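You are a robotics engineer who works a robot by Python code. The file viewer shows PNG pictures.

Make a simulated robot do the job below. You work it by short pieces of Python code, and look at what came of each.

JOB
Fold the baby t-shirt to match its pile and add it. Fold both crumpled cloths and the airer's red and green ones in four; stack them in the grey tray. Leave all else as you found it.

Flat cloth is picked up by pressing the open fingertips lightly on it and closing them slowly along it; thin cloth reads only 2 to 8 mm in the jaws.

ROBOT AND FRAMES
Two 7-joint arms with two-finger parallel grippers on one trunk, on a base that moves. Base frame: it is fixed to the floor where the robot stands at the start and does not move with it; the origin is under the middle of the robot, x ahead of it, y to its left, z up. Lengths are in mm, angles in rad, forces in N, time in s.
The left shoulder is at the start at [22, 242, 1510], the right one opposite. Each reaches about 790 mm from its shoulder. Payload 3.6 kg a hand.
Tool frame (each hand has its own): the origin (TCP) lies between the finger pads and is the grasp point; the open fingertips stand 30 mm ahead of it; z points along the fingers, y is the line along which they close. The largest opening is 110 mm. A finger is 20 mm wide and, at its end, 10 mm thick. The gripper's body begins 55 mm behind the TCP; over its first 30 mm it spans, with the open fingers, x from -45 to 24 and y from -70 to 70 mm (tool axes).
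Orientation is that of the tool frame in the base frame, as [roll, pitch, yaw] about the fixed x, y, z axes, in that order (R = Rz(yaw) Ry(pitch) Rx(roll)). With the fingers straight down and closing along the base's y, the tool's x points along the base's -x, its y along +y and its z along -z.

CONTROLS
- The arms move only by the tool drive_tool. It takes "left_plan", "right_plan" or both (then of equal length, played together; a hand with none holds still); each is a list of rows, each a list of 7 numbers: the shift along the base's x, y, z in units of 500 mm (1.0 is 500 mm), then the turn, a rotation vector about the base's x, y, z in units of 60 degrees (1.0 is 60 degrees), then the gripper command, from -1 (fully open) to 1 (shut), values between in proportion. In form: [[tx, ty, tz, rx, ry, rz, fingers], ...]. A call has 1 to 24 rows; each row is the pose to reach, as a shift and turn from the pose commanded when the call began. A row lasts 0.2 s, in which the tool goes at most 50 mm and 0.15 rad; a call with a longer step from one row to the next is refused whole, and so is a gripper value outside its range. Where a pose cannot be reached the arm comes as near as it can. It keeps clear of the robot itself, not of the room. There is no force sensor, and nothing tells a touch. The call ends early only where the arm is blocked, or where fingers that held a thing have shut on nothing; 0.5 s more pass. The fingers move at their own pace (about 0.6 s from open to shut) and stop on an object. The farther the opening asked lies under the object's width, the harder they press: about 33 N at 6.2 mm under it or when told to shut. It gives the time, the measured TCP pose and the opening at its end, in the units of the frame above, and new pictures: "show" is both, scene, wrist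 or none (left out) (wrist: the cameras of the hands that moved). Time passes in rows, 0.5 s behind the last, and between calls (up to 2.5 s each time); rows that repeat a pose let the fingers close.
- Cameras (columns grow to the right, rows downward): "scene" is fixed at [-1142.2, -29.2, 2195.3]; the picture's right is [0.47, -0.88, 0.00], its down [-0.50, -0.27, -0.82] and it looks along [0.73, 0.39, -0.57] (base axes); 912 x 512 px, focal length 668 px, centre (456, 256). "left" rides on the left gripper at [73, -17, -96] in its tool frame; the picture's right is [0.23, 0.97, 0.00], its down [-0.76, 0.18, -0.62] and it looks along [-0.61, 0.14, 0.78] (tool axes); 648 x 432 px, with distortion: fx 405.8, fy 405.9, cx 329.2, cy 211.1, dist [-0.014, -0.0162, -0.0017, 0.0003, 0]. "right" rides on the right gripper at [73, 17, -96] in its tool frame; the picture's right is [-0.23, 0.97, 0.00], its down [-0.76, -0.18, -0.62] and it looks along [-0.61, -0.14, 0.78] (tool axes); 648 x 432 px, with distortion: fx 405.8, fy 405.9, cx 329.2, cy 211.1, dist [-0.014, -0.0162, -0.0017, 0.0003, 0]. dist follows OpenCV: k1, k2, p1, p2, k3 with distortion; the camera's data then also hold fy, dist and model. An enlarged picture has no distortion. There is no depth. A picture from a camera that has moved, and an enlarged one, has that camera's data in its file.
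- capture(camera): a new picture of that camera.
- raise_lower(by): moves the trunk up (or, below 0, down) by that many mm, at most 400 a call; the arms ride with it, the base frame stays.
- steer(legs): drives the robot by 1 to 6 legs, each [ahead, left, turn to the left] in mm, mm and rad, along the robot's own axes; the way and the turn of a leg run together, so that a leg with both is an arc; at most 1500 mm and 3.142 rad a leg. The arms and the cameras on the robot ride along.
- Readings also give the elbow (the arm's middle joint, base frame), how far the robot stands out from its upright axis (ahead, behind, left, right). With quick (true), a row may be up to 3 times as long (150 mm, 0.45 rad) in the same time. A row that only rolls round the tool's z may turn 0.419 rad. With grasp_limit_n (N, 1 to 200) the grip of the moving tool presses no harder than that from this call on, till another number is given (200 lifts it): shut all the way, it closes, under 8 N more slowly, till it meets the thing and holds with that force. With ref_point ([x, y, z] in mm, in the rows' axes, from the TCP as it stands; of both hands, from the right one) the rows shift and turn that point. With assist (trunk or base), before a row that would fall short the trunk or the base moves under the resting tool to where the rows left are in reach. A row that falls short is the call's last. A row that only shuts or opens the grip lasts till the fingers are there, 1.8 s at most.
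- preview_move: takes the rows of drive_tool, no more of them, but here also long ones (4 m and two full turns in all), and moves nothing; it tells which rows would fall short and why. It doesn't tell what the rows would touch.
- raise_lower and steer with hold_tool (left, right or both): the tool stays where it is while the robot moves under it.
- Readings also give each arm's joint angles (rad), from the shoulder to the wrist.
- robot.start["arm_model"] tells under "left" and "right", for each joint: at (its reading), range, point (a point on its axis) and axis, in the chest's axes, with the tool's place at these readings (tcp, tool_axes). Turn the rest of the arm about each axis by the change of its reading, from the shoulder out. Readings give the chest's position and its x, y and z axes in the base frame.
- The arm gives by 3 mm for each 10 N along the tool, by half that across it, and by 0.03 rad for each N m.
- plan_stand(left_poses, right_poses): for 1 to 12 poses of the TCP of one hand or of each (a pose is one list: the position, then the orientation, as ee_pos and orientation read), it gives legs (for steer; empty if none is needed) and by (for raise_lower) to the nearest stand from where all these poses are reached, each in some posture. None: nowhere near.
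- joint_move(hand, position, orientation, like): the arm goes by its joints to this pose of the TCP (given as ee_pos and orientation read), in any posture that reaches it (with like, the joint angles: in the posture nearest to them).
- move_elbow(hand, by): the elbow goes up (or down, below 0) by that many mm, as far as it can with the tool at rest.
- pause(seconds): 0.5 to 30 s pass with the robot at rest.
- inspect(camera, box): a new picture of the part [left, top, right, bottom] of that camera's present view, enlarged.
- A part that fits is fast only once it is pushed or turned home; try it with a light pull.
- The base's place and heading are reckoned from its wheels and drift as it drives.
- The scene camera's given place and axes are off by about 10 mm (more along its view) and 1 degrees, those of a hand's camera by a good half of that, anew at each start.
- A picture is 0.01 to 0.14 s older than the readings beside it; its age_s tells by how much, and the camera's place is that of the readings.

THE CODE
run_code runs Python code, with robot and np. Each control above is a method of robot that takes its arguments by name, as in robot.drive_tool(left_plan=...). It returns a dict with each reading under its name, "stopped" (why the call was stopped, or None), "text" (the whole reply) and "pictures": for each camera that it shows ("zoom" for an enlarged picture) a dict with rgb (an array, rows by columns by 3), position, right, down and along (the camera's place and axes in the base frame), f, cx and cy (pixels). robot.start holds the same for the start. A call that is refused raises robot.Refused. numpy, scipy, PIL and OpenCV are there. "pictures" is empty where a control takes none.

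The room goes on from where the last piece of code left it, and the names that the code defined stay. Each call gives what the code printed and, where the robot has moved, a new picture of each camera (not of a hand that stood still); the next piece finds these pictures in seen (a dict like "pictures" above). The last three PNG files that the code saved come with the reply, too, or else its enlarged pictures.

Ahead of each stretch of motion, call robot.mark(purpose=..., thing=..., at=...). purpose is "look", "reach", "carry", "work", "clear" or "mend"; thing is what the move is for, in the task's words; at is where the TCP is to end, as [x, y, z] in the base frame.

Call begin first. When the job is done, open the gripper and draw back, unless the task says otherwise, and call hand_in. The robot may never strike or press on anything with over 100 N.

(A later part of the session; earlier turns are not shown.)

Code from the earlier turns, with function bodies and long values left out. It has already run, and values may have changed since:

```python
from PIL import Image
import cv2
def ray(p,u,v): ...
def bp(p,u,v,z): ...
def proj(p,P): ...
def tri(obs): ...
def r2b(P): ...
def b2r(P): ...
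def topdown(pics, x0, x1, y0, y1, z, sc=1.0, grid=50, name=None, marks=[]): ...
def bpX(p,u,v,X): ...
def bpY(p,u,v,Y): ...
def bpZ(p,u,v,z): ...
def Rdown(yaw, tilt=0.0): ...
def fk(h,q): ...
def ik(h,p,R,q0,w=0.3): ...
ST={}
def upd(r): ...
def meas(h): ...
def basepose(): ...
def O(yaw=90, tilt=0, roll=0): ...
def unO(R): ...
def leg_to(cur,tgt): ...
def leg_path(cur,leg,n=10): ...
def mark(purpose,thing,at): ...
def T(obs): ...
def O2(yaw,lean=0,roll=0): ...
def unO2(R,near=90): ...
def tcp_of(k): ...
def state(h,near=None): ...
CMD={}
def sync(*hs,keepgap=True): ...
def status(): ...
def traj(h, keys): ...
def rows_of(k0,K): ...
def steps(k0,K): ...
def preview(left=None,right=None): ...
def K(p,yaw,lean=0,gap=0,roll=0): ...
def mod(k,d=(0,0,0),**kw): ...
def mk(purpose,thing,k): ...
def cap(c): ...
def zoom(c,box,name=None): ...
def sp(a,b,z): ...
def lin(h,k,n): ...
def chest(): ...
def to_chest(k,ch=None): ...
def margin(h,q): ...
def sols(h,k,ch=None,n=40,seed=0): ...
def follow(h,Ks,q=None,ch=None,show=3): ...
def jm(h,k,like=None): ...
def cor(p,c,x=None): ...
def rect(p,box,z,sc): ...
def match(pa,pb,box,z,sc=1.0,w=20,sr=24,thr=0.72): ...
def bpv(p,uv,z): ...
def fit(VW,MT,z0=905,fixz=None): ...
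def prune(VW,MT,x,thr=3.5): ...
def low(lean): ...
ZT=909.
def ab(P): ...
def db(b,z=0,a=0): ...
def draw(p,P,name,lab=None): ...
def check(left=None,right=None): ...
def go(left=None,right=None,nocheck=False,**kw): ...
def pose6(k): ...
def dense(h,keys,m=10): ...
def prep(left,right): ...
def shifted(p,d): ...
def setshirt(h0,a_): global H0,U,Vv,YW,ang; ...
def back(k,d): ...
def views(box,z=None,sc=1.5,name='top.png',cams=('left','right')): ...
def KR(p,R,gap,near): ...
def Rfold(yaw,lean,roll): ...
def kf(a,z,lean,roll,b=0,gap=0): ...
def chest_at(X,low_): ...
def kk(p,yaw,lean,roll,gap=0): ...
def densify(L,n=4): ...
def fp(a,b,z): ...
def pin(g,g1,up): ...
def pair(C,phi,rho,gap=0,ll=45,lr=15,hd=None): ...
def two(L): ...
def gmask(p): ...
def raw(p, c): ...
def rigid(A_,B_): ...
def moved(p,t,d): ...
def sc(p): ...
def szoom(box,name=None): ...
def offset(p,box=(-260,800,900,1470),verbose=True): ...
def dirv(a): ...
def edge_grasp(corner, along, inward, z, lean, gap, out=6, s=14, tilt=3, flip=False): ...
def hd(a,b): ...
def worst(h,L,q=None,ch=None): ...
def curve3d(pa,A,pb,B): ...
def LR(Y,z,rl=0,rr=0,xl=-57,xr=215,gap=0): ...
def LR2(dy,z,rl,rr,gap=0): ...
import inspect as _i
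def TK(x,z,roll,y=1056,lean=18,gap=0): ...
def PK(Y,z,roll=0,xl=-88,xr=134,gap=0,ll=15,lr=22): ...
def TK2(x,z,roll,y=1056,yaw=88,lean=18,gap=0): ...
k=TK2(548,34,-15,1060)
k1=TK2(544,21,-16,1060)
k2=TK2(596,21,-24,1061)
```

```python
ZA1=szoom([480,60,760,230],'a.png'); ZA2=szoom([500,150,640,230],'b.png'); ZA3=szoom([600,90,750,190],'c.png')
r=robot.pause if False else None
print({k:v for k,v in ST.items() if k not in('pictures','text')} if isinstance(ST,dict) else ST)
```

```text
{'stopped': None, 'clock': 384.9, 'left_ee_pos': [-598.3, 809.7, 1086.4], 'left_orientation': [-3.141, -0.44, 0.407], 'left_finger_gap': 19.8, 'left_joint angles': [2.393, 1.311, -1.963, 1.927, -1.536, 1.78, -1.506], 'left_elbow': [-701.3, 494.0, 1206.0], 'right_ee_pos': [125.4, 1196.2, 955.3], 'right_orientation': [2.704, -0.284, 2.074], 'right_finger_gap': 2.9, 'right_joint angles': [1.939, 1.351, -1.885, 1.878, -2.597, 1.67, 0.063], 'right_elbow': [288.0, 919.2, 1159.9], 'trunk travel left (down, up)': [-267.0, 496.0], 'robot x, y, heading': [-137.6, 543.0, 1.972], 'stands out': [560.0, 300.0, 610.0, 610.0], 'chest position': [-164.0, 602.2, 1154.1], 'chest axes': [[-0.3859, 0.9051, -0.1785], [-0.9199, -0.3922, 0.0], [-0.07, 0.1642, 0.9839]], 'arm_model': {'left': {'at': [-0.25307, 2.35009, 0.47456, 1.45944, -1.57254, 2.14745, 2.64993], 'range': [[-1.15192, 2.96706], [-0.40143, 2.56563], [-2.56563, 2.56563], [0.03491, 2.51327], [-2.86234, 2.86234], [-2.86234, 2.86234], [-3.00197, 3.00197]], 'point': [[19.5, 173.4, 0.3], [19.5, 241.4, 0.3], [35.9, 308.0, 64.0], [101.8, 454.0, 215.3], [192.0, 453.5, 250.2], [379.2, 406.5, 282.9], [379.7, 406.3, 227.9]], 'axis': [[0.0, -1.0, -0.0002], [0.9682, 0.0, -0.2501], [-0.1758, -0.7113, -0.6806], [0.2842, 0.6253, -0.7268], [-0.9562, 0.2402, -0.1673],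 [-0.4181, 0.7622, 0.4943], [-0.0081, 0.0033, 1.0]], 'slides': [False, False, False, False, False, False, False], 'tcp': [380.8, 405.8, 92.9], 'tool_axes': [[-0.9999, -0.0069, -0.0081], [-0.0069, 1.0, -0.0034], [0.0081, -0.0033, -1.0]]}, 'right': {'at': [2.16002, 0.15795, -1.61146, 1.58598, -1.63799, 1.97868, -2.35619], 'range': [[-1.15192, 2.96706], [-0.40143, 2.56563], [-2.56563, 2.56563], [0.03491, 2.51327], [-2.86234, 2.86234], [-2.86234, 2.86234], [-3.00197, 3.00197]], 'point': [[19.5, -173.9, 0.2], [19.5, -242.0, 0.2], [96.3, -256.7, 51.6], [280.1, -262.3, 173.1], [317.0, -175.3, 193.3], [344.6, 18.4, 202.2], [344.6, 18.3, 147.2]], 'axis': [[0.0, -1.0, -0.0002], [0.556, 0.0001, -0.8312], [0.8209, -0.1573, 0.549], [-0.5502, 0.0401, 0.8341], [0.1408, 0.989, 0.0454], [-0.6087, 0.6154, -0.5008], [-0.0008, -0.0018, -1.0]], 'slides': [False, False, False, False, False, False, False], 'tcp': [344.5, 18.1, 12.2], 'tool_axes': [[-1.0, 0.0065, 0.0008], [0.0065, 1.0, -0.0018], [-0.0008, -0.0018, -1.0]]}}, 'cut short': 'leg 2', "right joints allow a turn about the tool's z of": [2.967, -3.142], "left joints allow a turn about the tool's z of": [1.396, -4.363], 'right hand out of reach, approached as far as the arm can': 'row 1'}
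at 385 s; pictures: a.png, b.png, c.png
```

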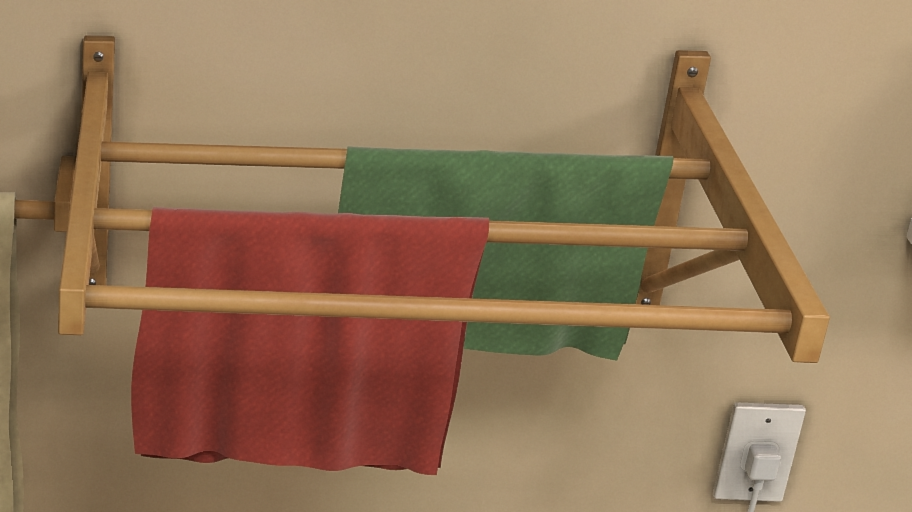

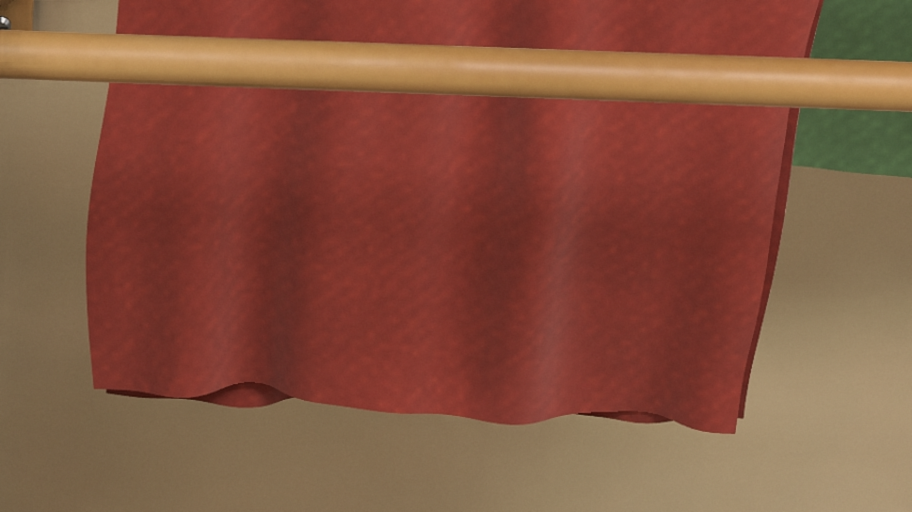

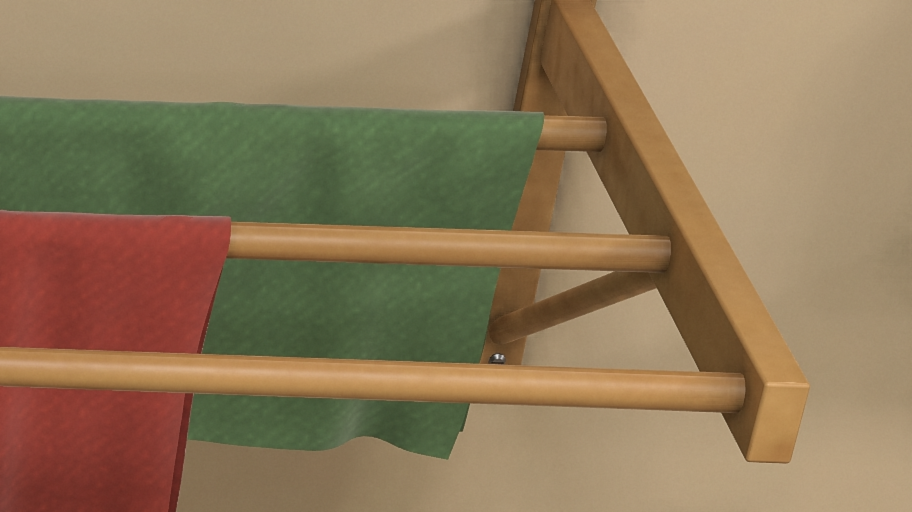

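```python
r0=CMD['right'].copy()
r1=mod(r0,(-4,0,3),gap=20); r2=TK2(574,36,-19,1059,gap=20); r3=TK2(556,85,-12,1045,gap=22)
wait=K([450,930,1090],115,12,30,0)
keys=[(3,r1),(3,r2),(3,r3),(7,wait)]
print(check(right=keys)); print(worst('right',[r0]+[k for n,k in keys]))
mk('clear','purple cloth',wait)
go(right=keys)
P=views((470,820,900,1200),sc=2,cams=('scene',),z=ZT+25)
c=szoom([255,215,385,325],'c.png')
```

```text
every row is in reach
(0, np.float64(0.26), np.float64(636.0))
t 388.6 stopped None base [ 86.5 553.4  89.9] chest [  85.4  618.3 1154.5]
  left tip [-219.9  979.8 1059.2    0.2   25.2    0.    19.8] err [ 0.1 -0.2  0.2  0.2  0.2  0. ] elbow [-451.3  729.5 1206. ] q [2.39, 1.31, -1.96, 1.93, -1.54, 1.78, -1.51]
  right tip [ 450.4  929.6 1090.   115.3   12.1   -0.1   29.1] err [ 0.4 -0.4 -0.   0.3  0.1 -0.1] elbow [ 635.4  684.6 1180.9] q [2.33, 1.49, -1.59, 2.2, -2.06, 2.23, -0.47]
at 389 s; pictures: scene, right, top.png, c.png
```

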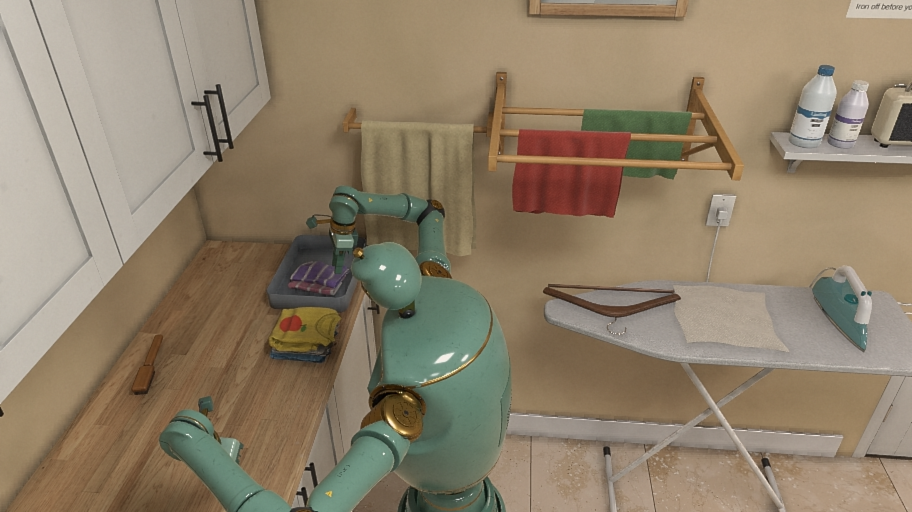

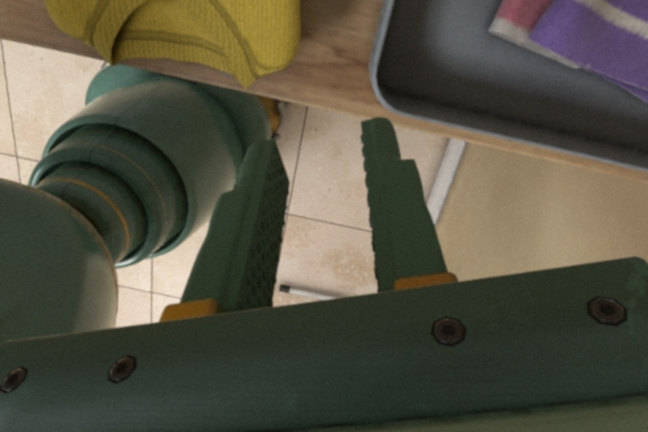

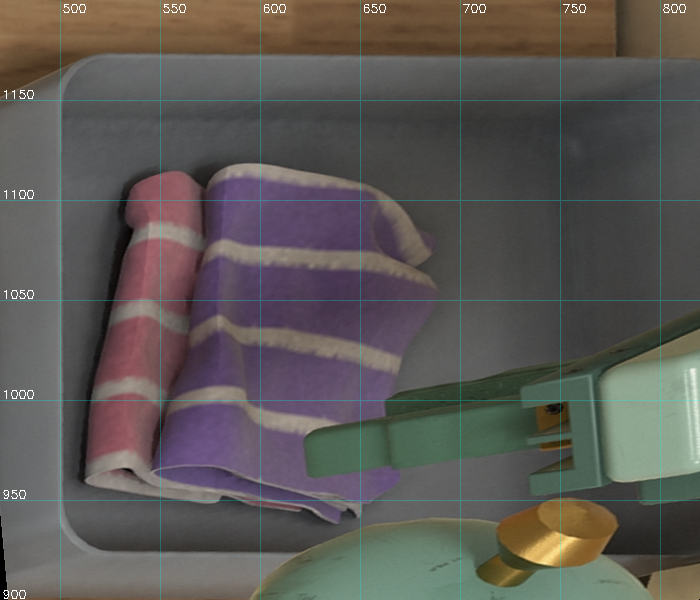

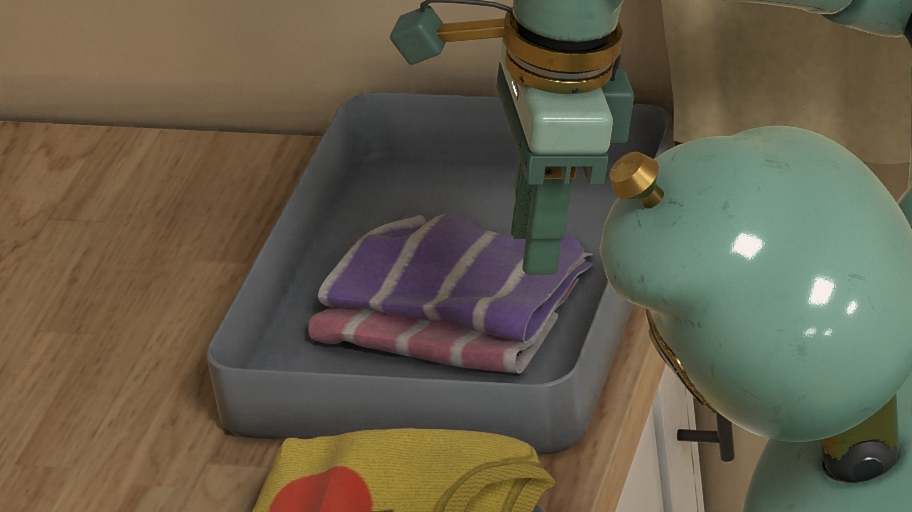

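```python
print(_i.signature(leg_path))
cur=basepose(); print(cur)
mark('reach','red cloth',[330,720,1200])
upd(robot.raise_lower(by=140)); sync(); status()
cur=basepose()
p1=(-110,490,80); p2=(-110,425,0)
legs=[leg_to(cur,p1),leg_to(p1,p2)]; print(legs)
print(leg_path(cur,legs[0]))
```

```text
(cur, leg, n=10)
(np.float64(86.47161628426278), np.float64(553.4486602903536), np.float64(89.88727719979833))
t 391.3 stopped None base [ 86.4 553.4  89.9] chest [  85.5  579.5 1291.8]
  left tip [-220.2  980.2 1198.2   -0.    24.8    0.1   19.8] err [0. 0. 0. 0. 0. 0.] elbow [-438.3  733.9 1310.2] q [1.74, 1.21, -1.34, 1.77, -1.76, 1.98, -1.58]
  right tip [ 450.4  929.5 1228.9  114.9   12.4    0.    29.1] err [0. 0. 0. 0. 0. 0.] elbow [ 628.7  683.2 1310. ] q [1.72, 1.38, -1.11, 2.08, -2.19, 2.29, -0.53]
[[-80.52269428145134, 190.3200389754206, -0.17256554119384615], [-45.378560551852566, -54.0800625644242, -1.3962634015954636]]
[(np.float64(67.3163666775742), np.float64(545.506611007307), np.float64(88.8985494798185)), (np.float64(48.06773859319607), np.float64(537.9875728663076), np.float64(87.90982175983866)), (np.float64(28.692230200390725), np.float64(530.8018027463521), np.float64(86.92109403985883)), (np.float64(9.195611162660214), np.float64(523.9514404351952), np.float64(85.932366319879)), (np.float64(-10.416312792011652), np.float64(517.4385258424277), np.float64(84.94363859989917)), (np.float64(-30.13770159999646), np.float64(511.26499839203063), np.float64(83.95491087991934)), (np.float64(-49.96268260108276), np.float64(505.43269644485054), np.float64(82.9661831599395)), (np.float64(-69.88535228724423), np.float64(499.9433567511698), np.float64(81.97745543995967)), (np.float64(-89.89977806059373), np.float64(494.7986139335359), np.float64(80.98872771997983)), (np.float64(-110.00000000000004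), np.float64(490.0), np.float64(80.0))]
at 391 s; pictures: scene, right, left
```

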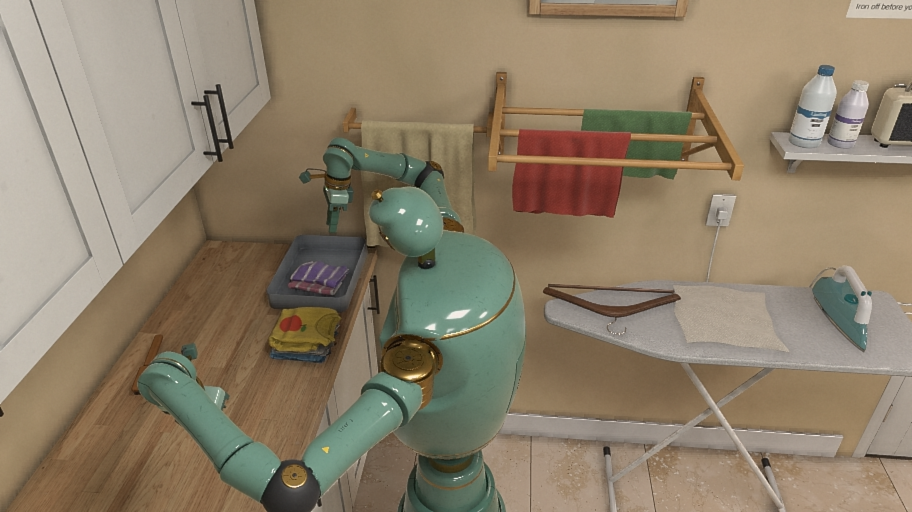

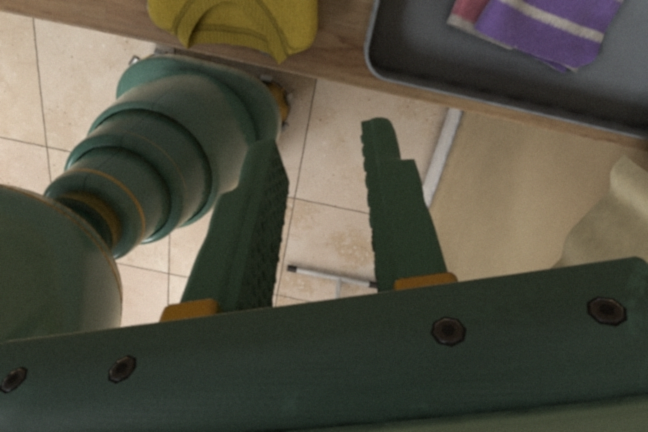

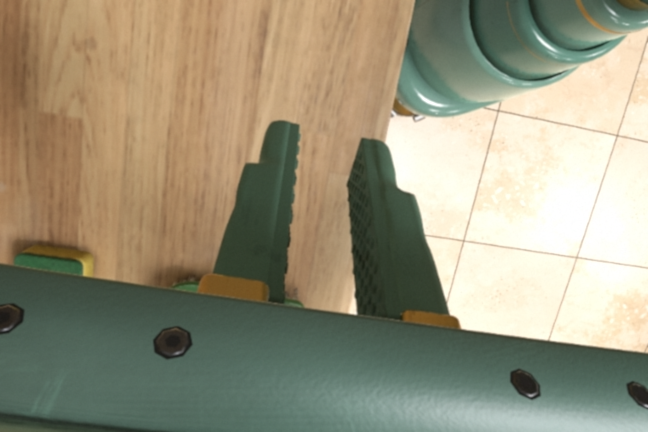

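```python
mark('reach','red cloth',[317,731,1225])
r=upd(robot.steer(legs=[[float(x) for x in l] for l in legs])); sync(); status(); print(r['stopped'])
for c_ in ('left','right'): Image.fromarray(cap(c_)['rgb']).save(c_+'.png')
```

```text
t 399.9 stopped stopped in leg 2: the robot was blocked (the scanner: something stands in an arm's way); the commanded pose is now the measured one base [-98.7 474.6  54.7] chest [ -84.7  492.5 1291.9]
  left tip [-105.9  995.8 1199.2  -34.9   24.8    0.2   19.8] err [0. 0. 0. 0. 0. 0.] elbow [-425.6  919.  1309.9] q [1.74, 1.21, -1.35, 1.77, -1.76, 1.98, -1.58]
  right tip [ 414.8  570.5 1229.8   80.    11.9    0.2   29.1] err [0. 0. 0. 0. 0. 0.] elbow [ 420.5  269.6 1310.9] q [1.72, 1.37, -1.12, 2.07, -2.2, 2.31, -0.53]
stopped in leg 2: the robot was blocked (the scanner: something stands in an arm's way); the commanded pose is now the measured one
at 400 s; pictures: scene, right, left, left.png, right.png
```

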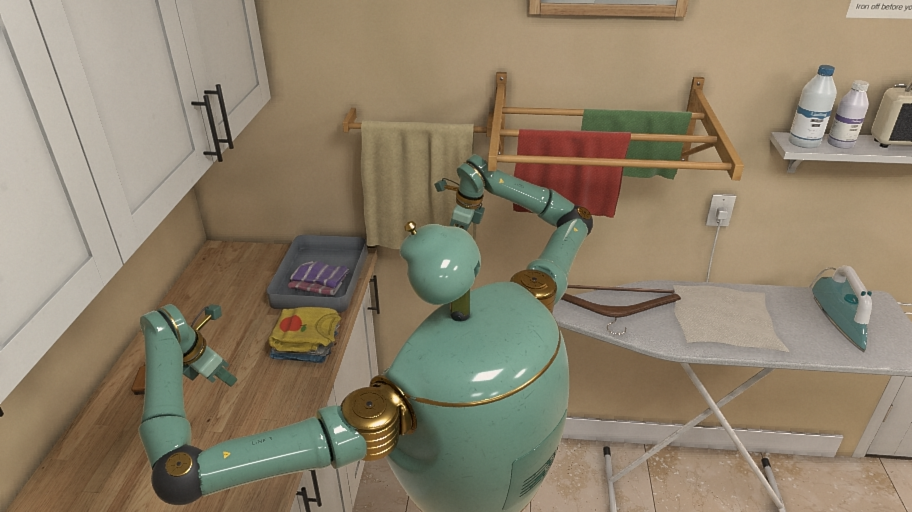

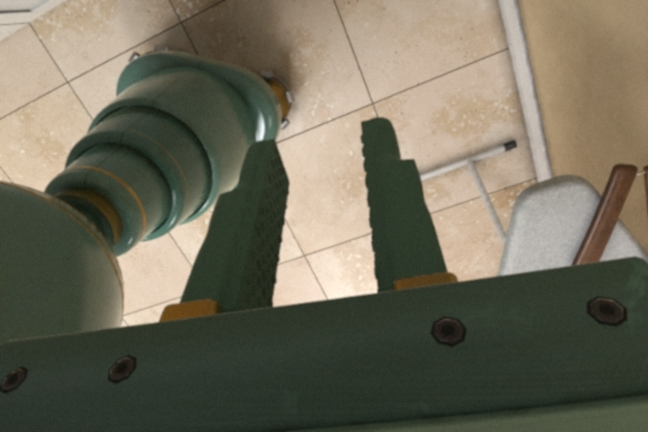

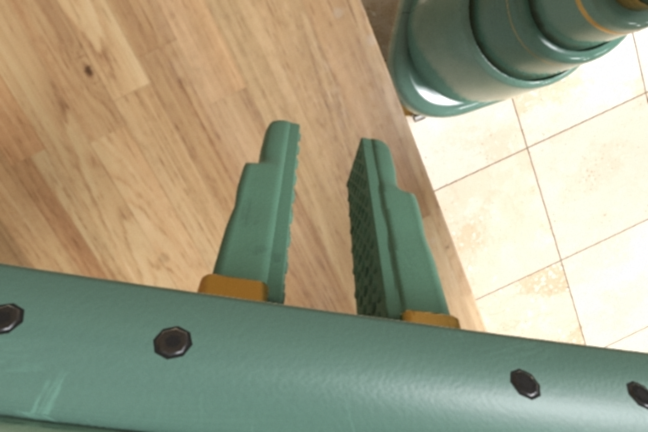

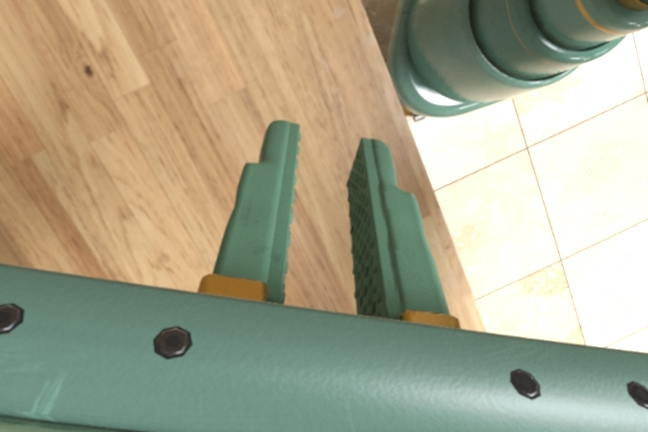

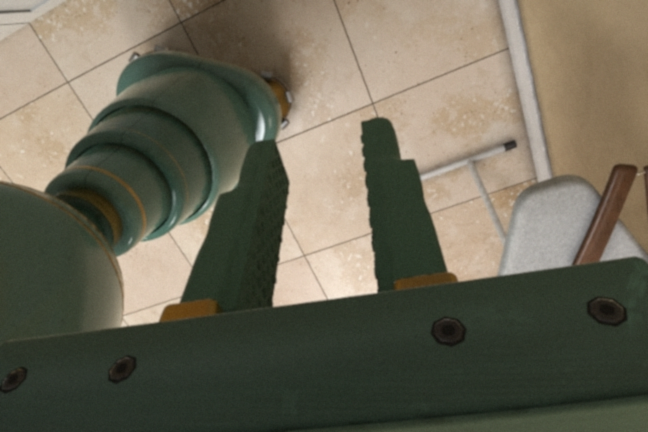

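```python
def rel(a,l,z,yaw,lean,gap=0,roll=0,b=None):
    b=basepose() if b is None else b
    p=np.r_[b[0],b[1],0]+a*dirv(b[2])+l*dirv(b[2]+90);p[2]=z
    return kk(p,yaw+b[2],lean,roll,gap)
rr=rel(365,-364,1100,30,15,30); ll=rel(440,150,1280,-70,72,26)
print(check([(9,ll)],[(9,rr)]))
mark('mend','red cloth',[410,562,1130])
go([(9,ll)],[(9,rr)])
cur=basepose(); leg=leg_to(cur,(-110,425,0))
mark('reach','red cloth',[320,600,1290])
r=upd(robot.steer(legs=[[float(x) for x in leg]])); sync(); status()
```

```text
every row is in reach
t 402.1 stopped None base [-98.7 474.6  54.7] chest [ -84.7  492.4 1291.9]
  left tip [  33.1  920.4 1280.1  -15.    72.    -0.3   25.7] err [ 0.1 -0.   0.1  0.3 -0.  -0.3] elbow [-440.   910.6 1270.1] q [1.34, 1.25, -1.03, 2.1, -1.12, 0.82, -0.83]
  right tip [ 408.7  562.2 1099.3   84.5   14.7    0.1   29.1] err [-0.6 -0.  -0.7 -0.2 -0.3  0.1] elbow [ 398.2  217.1 1291.8] q [1.38, 1.56, -1.22, 2.25, -2.06, 1.66, -0.32]
t 405.2 stopped None base [-105.6  418.5   -0.3] chest [ -84.4  420.3 1291.9]
  left tip [ 334.9  565.4 1280.1  -70.8   72.    -0.1   25.7] err [0. 0. 0. 0. 0. 0.] elbow [  58.6  950.2 1270.1] q [1.34, 1.26, -1.03, 2.1, -1.12, 0.82, -0.83]
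  right tip [ 252.5   53.2 1099.6   29.    14.8    0.1   29.1] err [0. 0. 0. 0. 0. 0.] elbow [ -37.2 -132.9 1292. ] q [1.38, 1.56, -1.22, 2.25, -2.06, 1.66, -0.32]
at 405 s; pictures: scene, right, left
```

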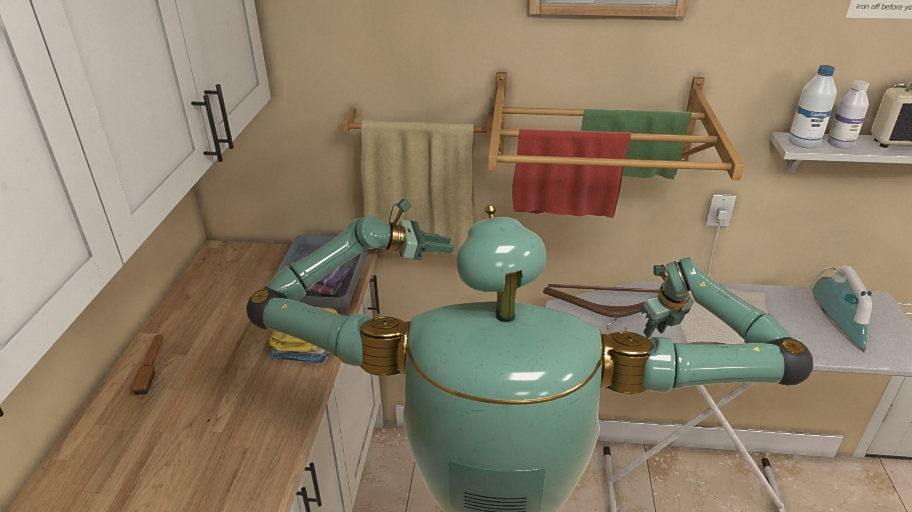

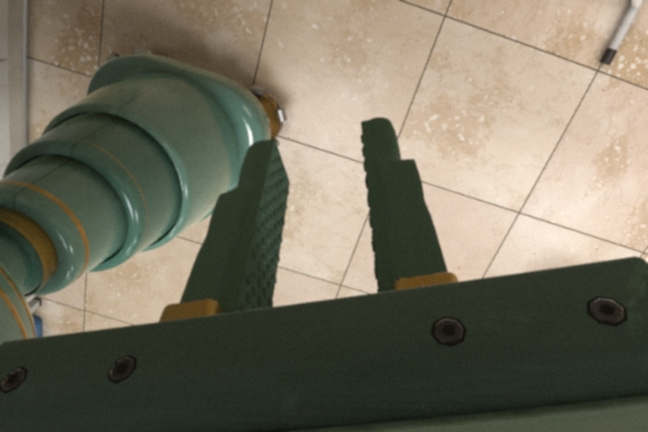

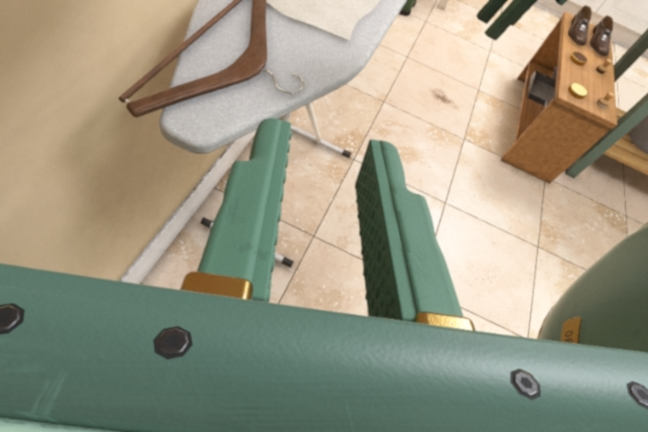

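```python
print(bpX(ZA2,93,388,538),bpX(ZA2,107,393,558))
pg=K([522,478,1265],-78,85,24,0)
print(check(left=[(8,pg)]))
mk('reach','red cloth',pg)
go(left=[(8,pg)])
ZL=cor(zoom('left',[180,0,480,200],'a.png'),'left'); ZC=szoom([470,175,560,240],'c.png')
```

```text
[ 538.   443.4 1258.5] [ 558.   437.4 1244.6]
every row is in reach
t 407.3 stopped None base [-105.6  418.5   -0.3] chest [ -84.5  420.9 1291.9]
  left tip [ 521.3  478.3 1265.   -78.2   84.9    0.    25.7] err [-0.7  0.3  0.  -0.2 -0.1  0. ] elbow [ 213.1  795.2 1224. ] q [1.35, 0.53, -0.99, 1.11, -1.04, 1.12, -1.49]
  right tip [ 252.3   53.8 1099.8   29.    14.8    0.1   29.1] err [-0.2  0.6  0.2  0.   0.   0. ] elbow [ -37.2 -132.9 1292. ] q [1.38, 1.56, -1.22, 2.25, -2.06, 1.66, -0.32]
at 407 s; pictures: scene, left, a.png, c.png
```

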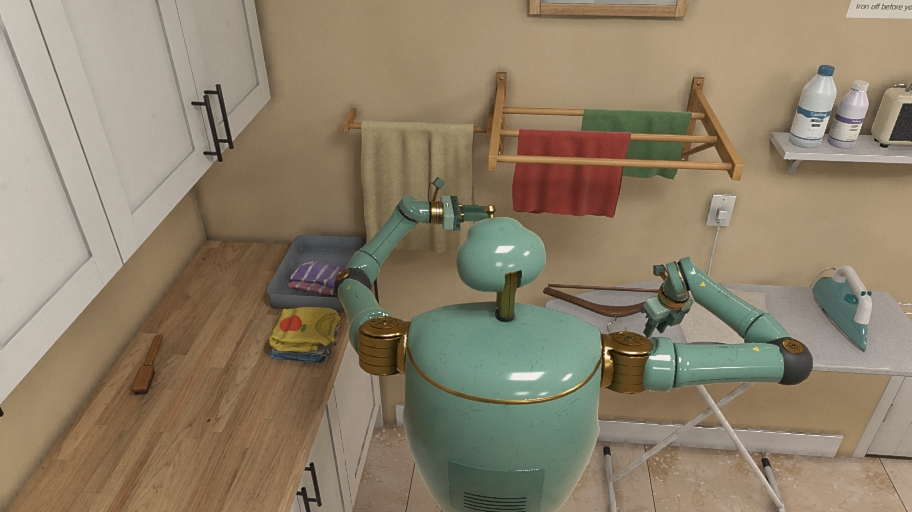

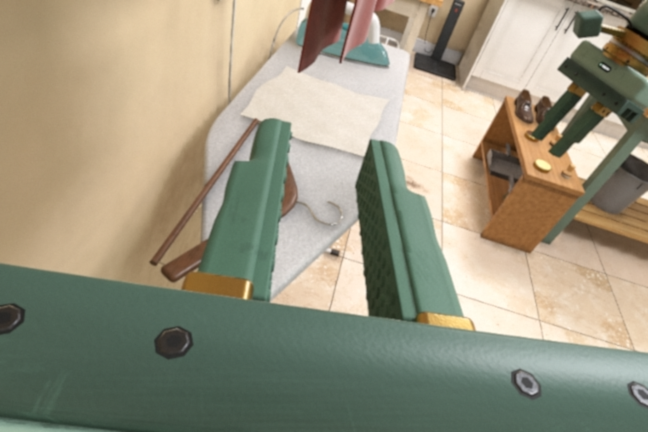

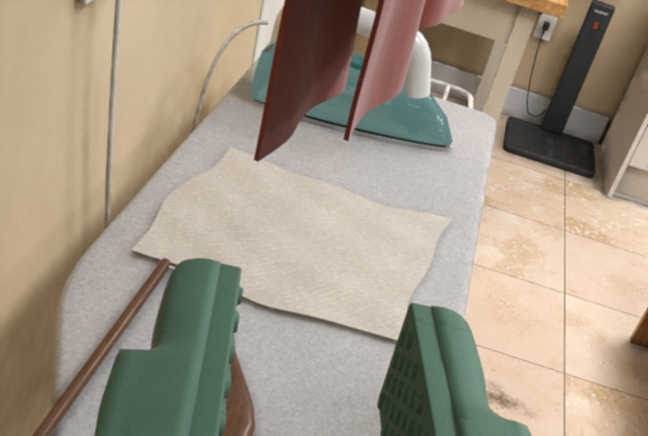

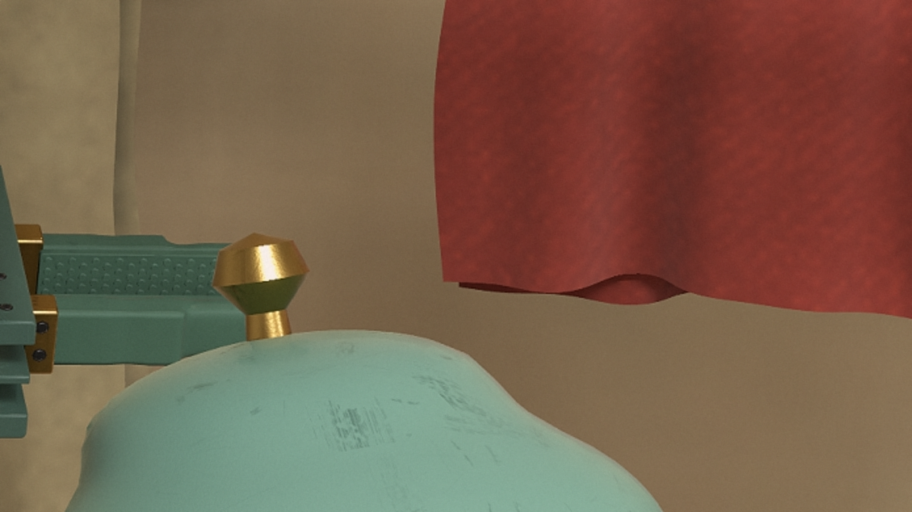

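```python
print(T([(ZL,346,139),(ZC,444,281)]),T([(ZL,256,160),(ZC,459,286)]))
def fingerpts(h,ds=(0,18,55,85)):
    k=state(h) if False else CMD[h]; R=O2(*k[3:6]); g=ST[h+'_finger_gap']
    return np.array([k[:3]+R.apply([x,s*g/2,-d]) for s in(1,-1) for x in(10,-10) for d in ds])
im=ZC['rgb'].copy()
for u,v in proj(ZC,r2b(fingerpts('left'))): cv2.circle(im,(int(u),int(v)),3,(255,255,0),-1)
Image.fromarray(im).save('c.png')
Zr=szoom([630,290,700,345],'d.png'); im=Zr['rgb'].copy()
for u,v in proj(Zr,r2b(fingerpts('right'))): cv2.circle(im,(int(u),int(v)),3,(255,255,0),-1)
Image.fromarray(im).save('d.png')
```

```text
(array([ 527. ,  440.1, 1274.6]), [8.8, 8.8]) (array([ 543.8,  435. , 1263. ]), [8.8, 8.8])
at 407 s; pictures: c.png, d.png
```

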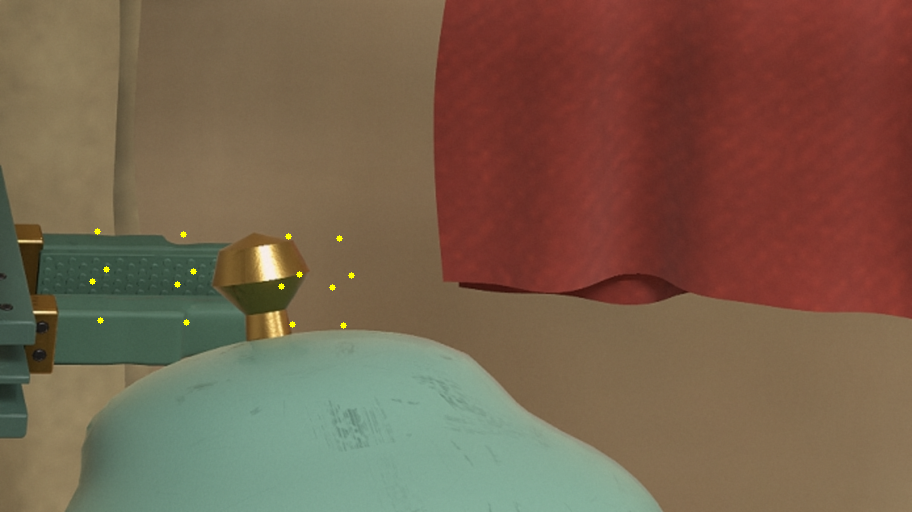

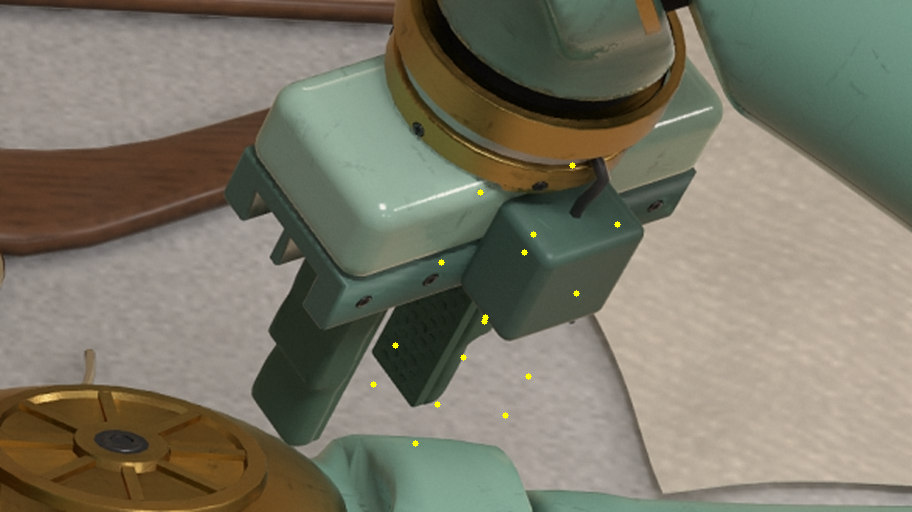

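```python
for dy in (-18,-24,-30):
    Zs_=shifted(ZC,np.array([0,dy,0]))
    print(dy,T([(ZL,346,139),(Zs_,444,281)]),T([(ZL,256,160),(Zs_,459,286)]))
print([bpY(ZL,346,139,Y).round(1) for Y in (405,415,425)],[bpY(ZL,256,160,Y).round(1) for Y in (400,410,420)])
```

```text
-18 (array([ 529.7,  423. , 1270. ]), [6.1, 6.1]) (array([ 548.2,  417.8, 1257.5]), [6.1, 6.1])
-24 (array([ 530.6,  417.2, 1268.5]), [5.2, 5.2]) (array([ 549.7,  412.1, 1255.6]), [5.2, 5.2])
-30 (array([ 531.5,  411.5, 1267. ]), [4.4, 4.4]) (array([ 551.1,  406.4, 1253.8]), [4.4, 4.4])
[array([ 534.1,  405. , 1268.4]), array([ 533.2,  415. , 1272.5]), array([ 532.4,  425. , 1276.7])] [array([ 554.2,  400. , 1254.9]), array([ 552.3,  410. , 1259.7]), array([ 550.5,  420. , 1264.4])]
at 407 s; pictures: none, as the robot has not moved
```

```python
print([bpZ(ZL,u,v,1272).round(1) for u,v in [(346,139),(360,115),(385,101),(403,92),(415,30)]])
print([bpZ(ZL,u,v,1259).round(1) for u,v in [(256,160),(285,140),(305,110),(345,88)]])
print([bpY(ZL,u,v,417).round(1) for u,v in [(346,139),(360,80),(380,0)]],[bpY(ZL,u,v,413).round(1) for u,v in [(256,160),(268,80),(285,0)]])
```

```text
[array([ 533.4,  413.7, 1272. ]), array([ 532.9,  398.7, 1272. ]), array([ 529. ,  385.8, 1272. ]), array([ 525.8,  376.5, 1272. ]), array([ 529.4,  325.3, 1272. ])]
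[array([ 552.6,  408.6, 1259. ]), array([ 549.3,  393.7, 1259. ]), array([ 549.1,  372.5, 1259. ]), array([ 542.7,  349.3, 1259. ])]
[array([ 533.1,  417. , 1273.4]), array([ 533.2,  417. , 1285.7]), array([ 533.2,  417. , 1300.8])] [array([ 551.8,  413. , 1261.1]), array([ 552.3,  413. , 1278.8]), array([ 551.7,  413. , 1294.7])]
at 407 s; pictures: none, as the robot has not moved
```

```python
pg=K([528,438,1282],-88,90,20,0)
print(check(left=[(4,pg),(4,mod(pg,(0,-45,0)))]))
mk('reach','red cloth',mod(pg,(0,-44,0)))
go(left=[(5,pg)])
ZL2=cor(zoom('left',[180,0,480,200],'a.png'),'left')
```

```text
every row is in reach
t 408.8 stopped None base [-105.6  418.5   -0.3] chest [ -84.2  420.8 1291.9]
  left tip [ 528.   438.8 1281.4   -7.3   90.   -80.7   19.8] err [  0.    0.8  -0.6  80.7  -0.  -80.7] elbow [ 240.1  726.1 1244.8] q [1.44, 0.29, -0.99, 0.71, -1.01, 1.44, -1.79]
  right tip [ 252.6   53.7 1099.6   29.    14.7    0.1   29.1] err [ 0.1  0.5 -0.   0.  -0.1  0. ] elbow [ -37.2 -132.9 1292. ] q [1.38, 1.56, -1.22, 2.25, -2.06, 1.66, -0.32]
at 409 s; pictures: scene, left, a.png
```

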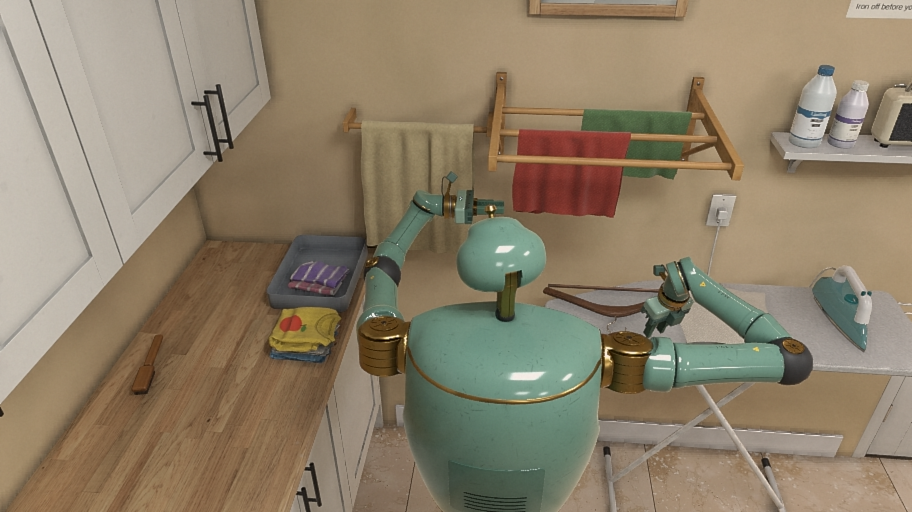

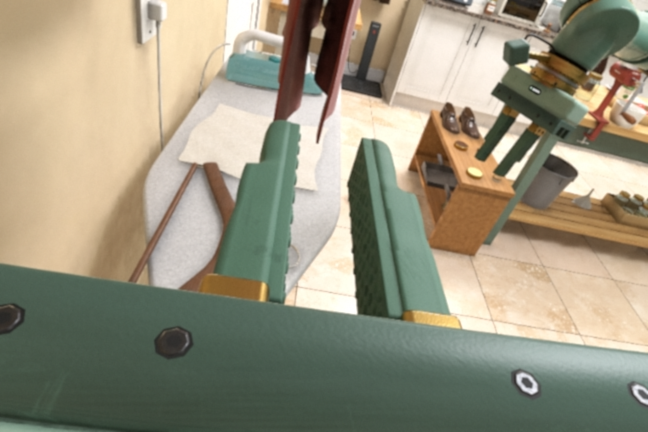

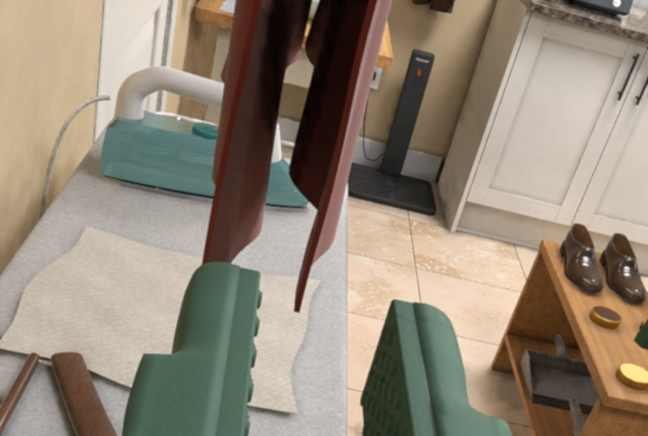

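```python
print(T([(ZL,346,139),(ZL2,297,311)]))
print([bpY(ZL2,u,v,416).round(1) for u,v in [(297,311),(305,260),(325,200),(350,90)]],[bpY(ZL2,u,v,411).round(1) for u,v in [(206,262),(222,150),(245,0)]])
print(bpY(ZL2,260,265,438),bpY(ZL2,393,302,438))
```

```text
(array([ 533.5,  411.3, 1271.1]), [0.2, 0.2])
[array([ 533.7,  416. , 1273.8]), array([ 534.4,  416. , 1284.3]), array([ 533.4,  416. , 1296.1]), array([ 533.5,  416. , 1314.8])] [array([ 552.2,  411. , 1277.3]), array([ 552.4,  411. , 1298.8]), array([ 552.5,  411. , 1322.8])]
[ 542.5  438.  1292.2] [ 520.7  438.  1290.8]
at 409 s; pictures: none, as the robot has not moved
```

```python
g=K([526.5,389,1281],-89,90,20,0)
go(left=[(3,mod(g,(-0.5,22,0))),(3,g)])
a=zoom('left',[180,0,480,200],'b.png')
mk('work','red cloth',g)
go(left=[(3,mod(g,(3,0,0),gap=0))])
a=zoom('left',[180,0,480,200],'a.png')
```

```text
t 410.5 stopped None base [-105.6  418.5   -0.3] chest [ -84.1  420.6 1291.9]
  left tip [ 527.1  389.7 1280.2   -8.7   89.9  -80.1   19.8] err [  0.6   0.7  -0.8  80.3  -0.1 -80.1] elbow [ 246.6  692.9 1249. ] q [1.45, 0.18, -0.99, 0.66, -1.01, 1.39, -1.78]
  right tip [ 252.6   53.5 1099.6   29.    14.7    0.1   29.1] err [ 0.1  0.4 -0.   0.  -0.1  0. ] elbow [ -37.2 -132.9 1292. ] q [1.38, 1.56, -1.22, 2.25, -2.06, 1.66, -0.32]
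t 411.8 stopped None base [-105.6  418.5   -0.3] chest [ -84.1  420.4 1291.9]
  left tip [ 529.1  389.3 1280.7 -114.7   90.    25.9    1.8] err [ -0.4   0.3  -0.3 -25.7  -0.   25.9] elbow [ 246.9  688.3 1252.2] q [1.47, 0.17, -1.0, 0.62, -1.02, 1.41, -1.81]
  right tip [ 252.6   53.3 1099.5   29.    14.7    0.1   29.1] err [ 0.1  0.1 -0.1  0.  -0.1  0. ] elbow [ -37.2 -132.9 1292. ] q [1.38, 1.56, -1.22, 2.25, -2.06, 1.66, -0.32]
at 412 s; pictures: scene, left, b.png, a.png
```

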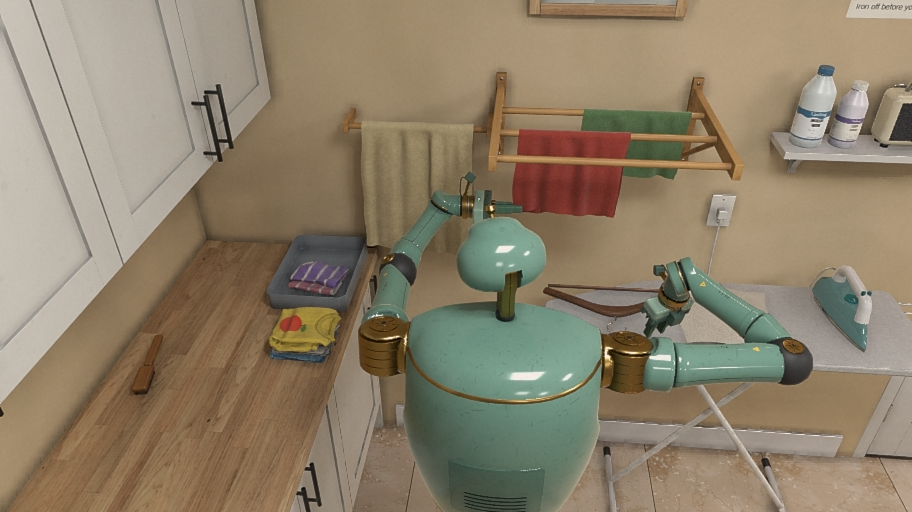

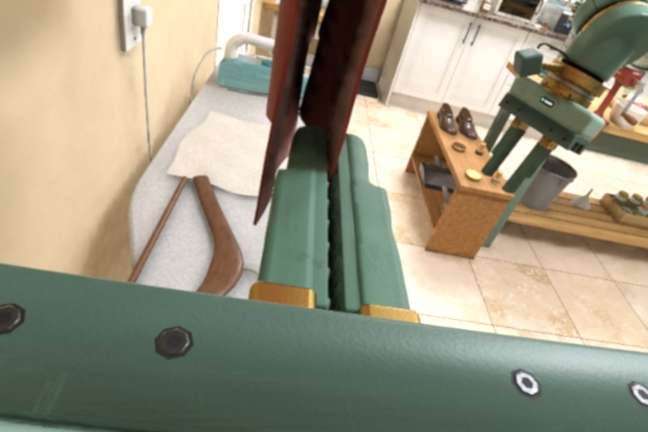

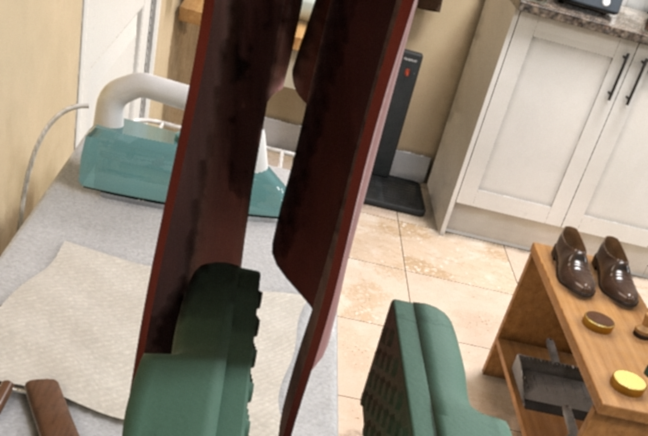

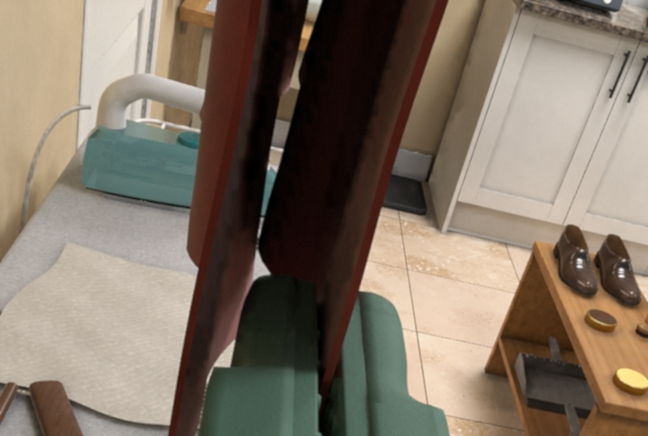

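```python
keys=[(4,K([430,375,1290],-86,88,0,0)),(5,K([265,365,1335],-80,84,0,0)),(5,K([232,375,1500],-82,74,0,0)),(6,K([205,400,1660],-88,62,0,0))]
print(check(left=keys)); print(worst('left',[CMD['left']]+[k for n,k in keys]))
mk('carry','red cloth',keys[-1][1])
go(left=keys)
```

```text
every row is in reach
(0, np.float64(0.25), np.float64(248.0))
t 416.4 stopped None base [-105.6  418.5   -0.3] chest [ -84.1  420.9 1291.4]
  left tip [ 205.   400.7 1659.6  -88.3   62.2    0.3    1.8] err [ 0.   0.7 -0.4 -0.3  0.2  0.3] elbow [ 120.2  747.9 1529.9] q [2.52, 0.37, -1.2, 1.09, -1.11, 1.66, -0.69]
  right tip [ 252.9   53.9 1099.7   29.    14.7    0.1   29.1] err [ 0.4  0.7  0.1  0.  -0.1  0. ] elbow [ -37.2 -132.9 1292. ] q [1.38, 1.56, -1.22, 2.25, -2.06, 1.66, -0.32]
at 417 s; pictures: scene, left
```

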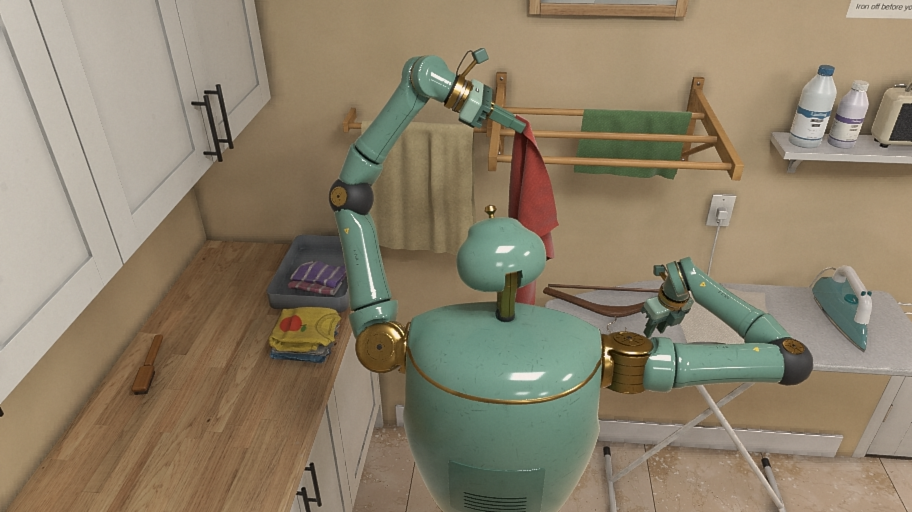

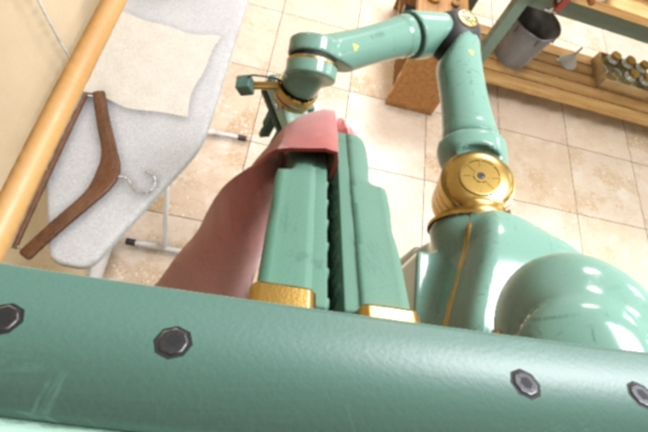

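```python
cur=basepose(); p1=(-25,465,70); p2=(45,548,90)
legs=[leg_to(cur,p1),leg_to(p1,p2)]; print(legs)
mark('carry','red cloth',[40,858,1674])
r=upd(robot.steer(legs=[[float(x) for x in l] for l in legs])); sync(); status()
oR=offset(cor(cap('right'),'right'))
c=szoom([100,60,460,460],'c.png')
```

```text
[[98.79495853178163, -8.386249482913678, 1.2269015336067206], [94.37281342944439, -54.80154560102398, 0.3490658503988659]]
t 422.6 stopped None base [ 39.6 546.2  90.2] chest [  41.1  568.4 1291.9]
  left tip [  58.8  856.8 1660.4    2.    62.2    0.4    1.8] err [0. 0. 0. 0. 0. 0.] elbow [-288.2  772.2 1529.8] q [2.52, 0.37, -1.2, 1.09, -1.11, 1.66, -0.7]
  right tip [ 405.3  908.6 1100.3  119.4   14.8    0.1   29.1] err [ 0.  0.  0. -0.  0.  0.] elbow [ 594.5  621.6 1291.9] q [1.38, 1.56, -1.22, 2.25, -2.06, 1.66, -0.32]
no matches
at 425 s; pictures: scene, right, left, c.png
```

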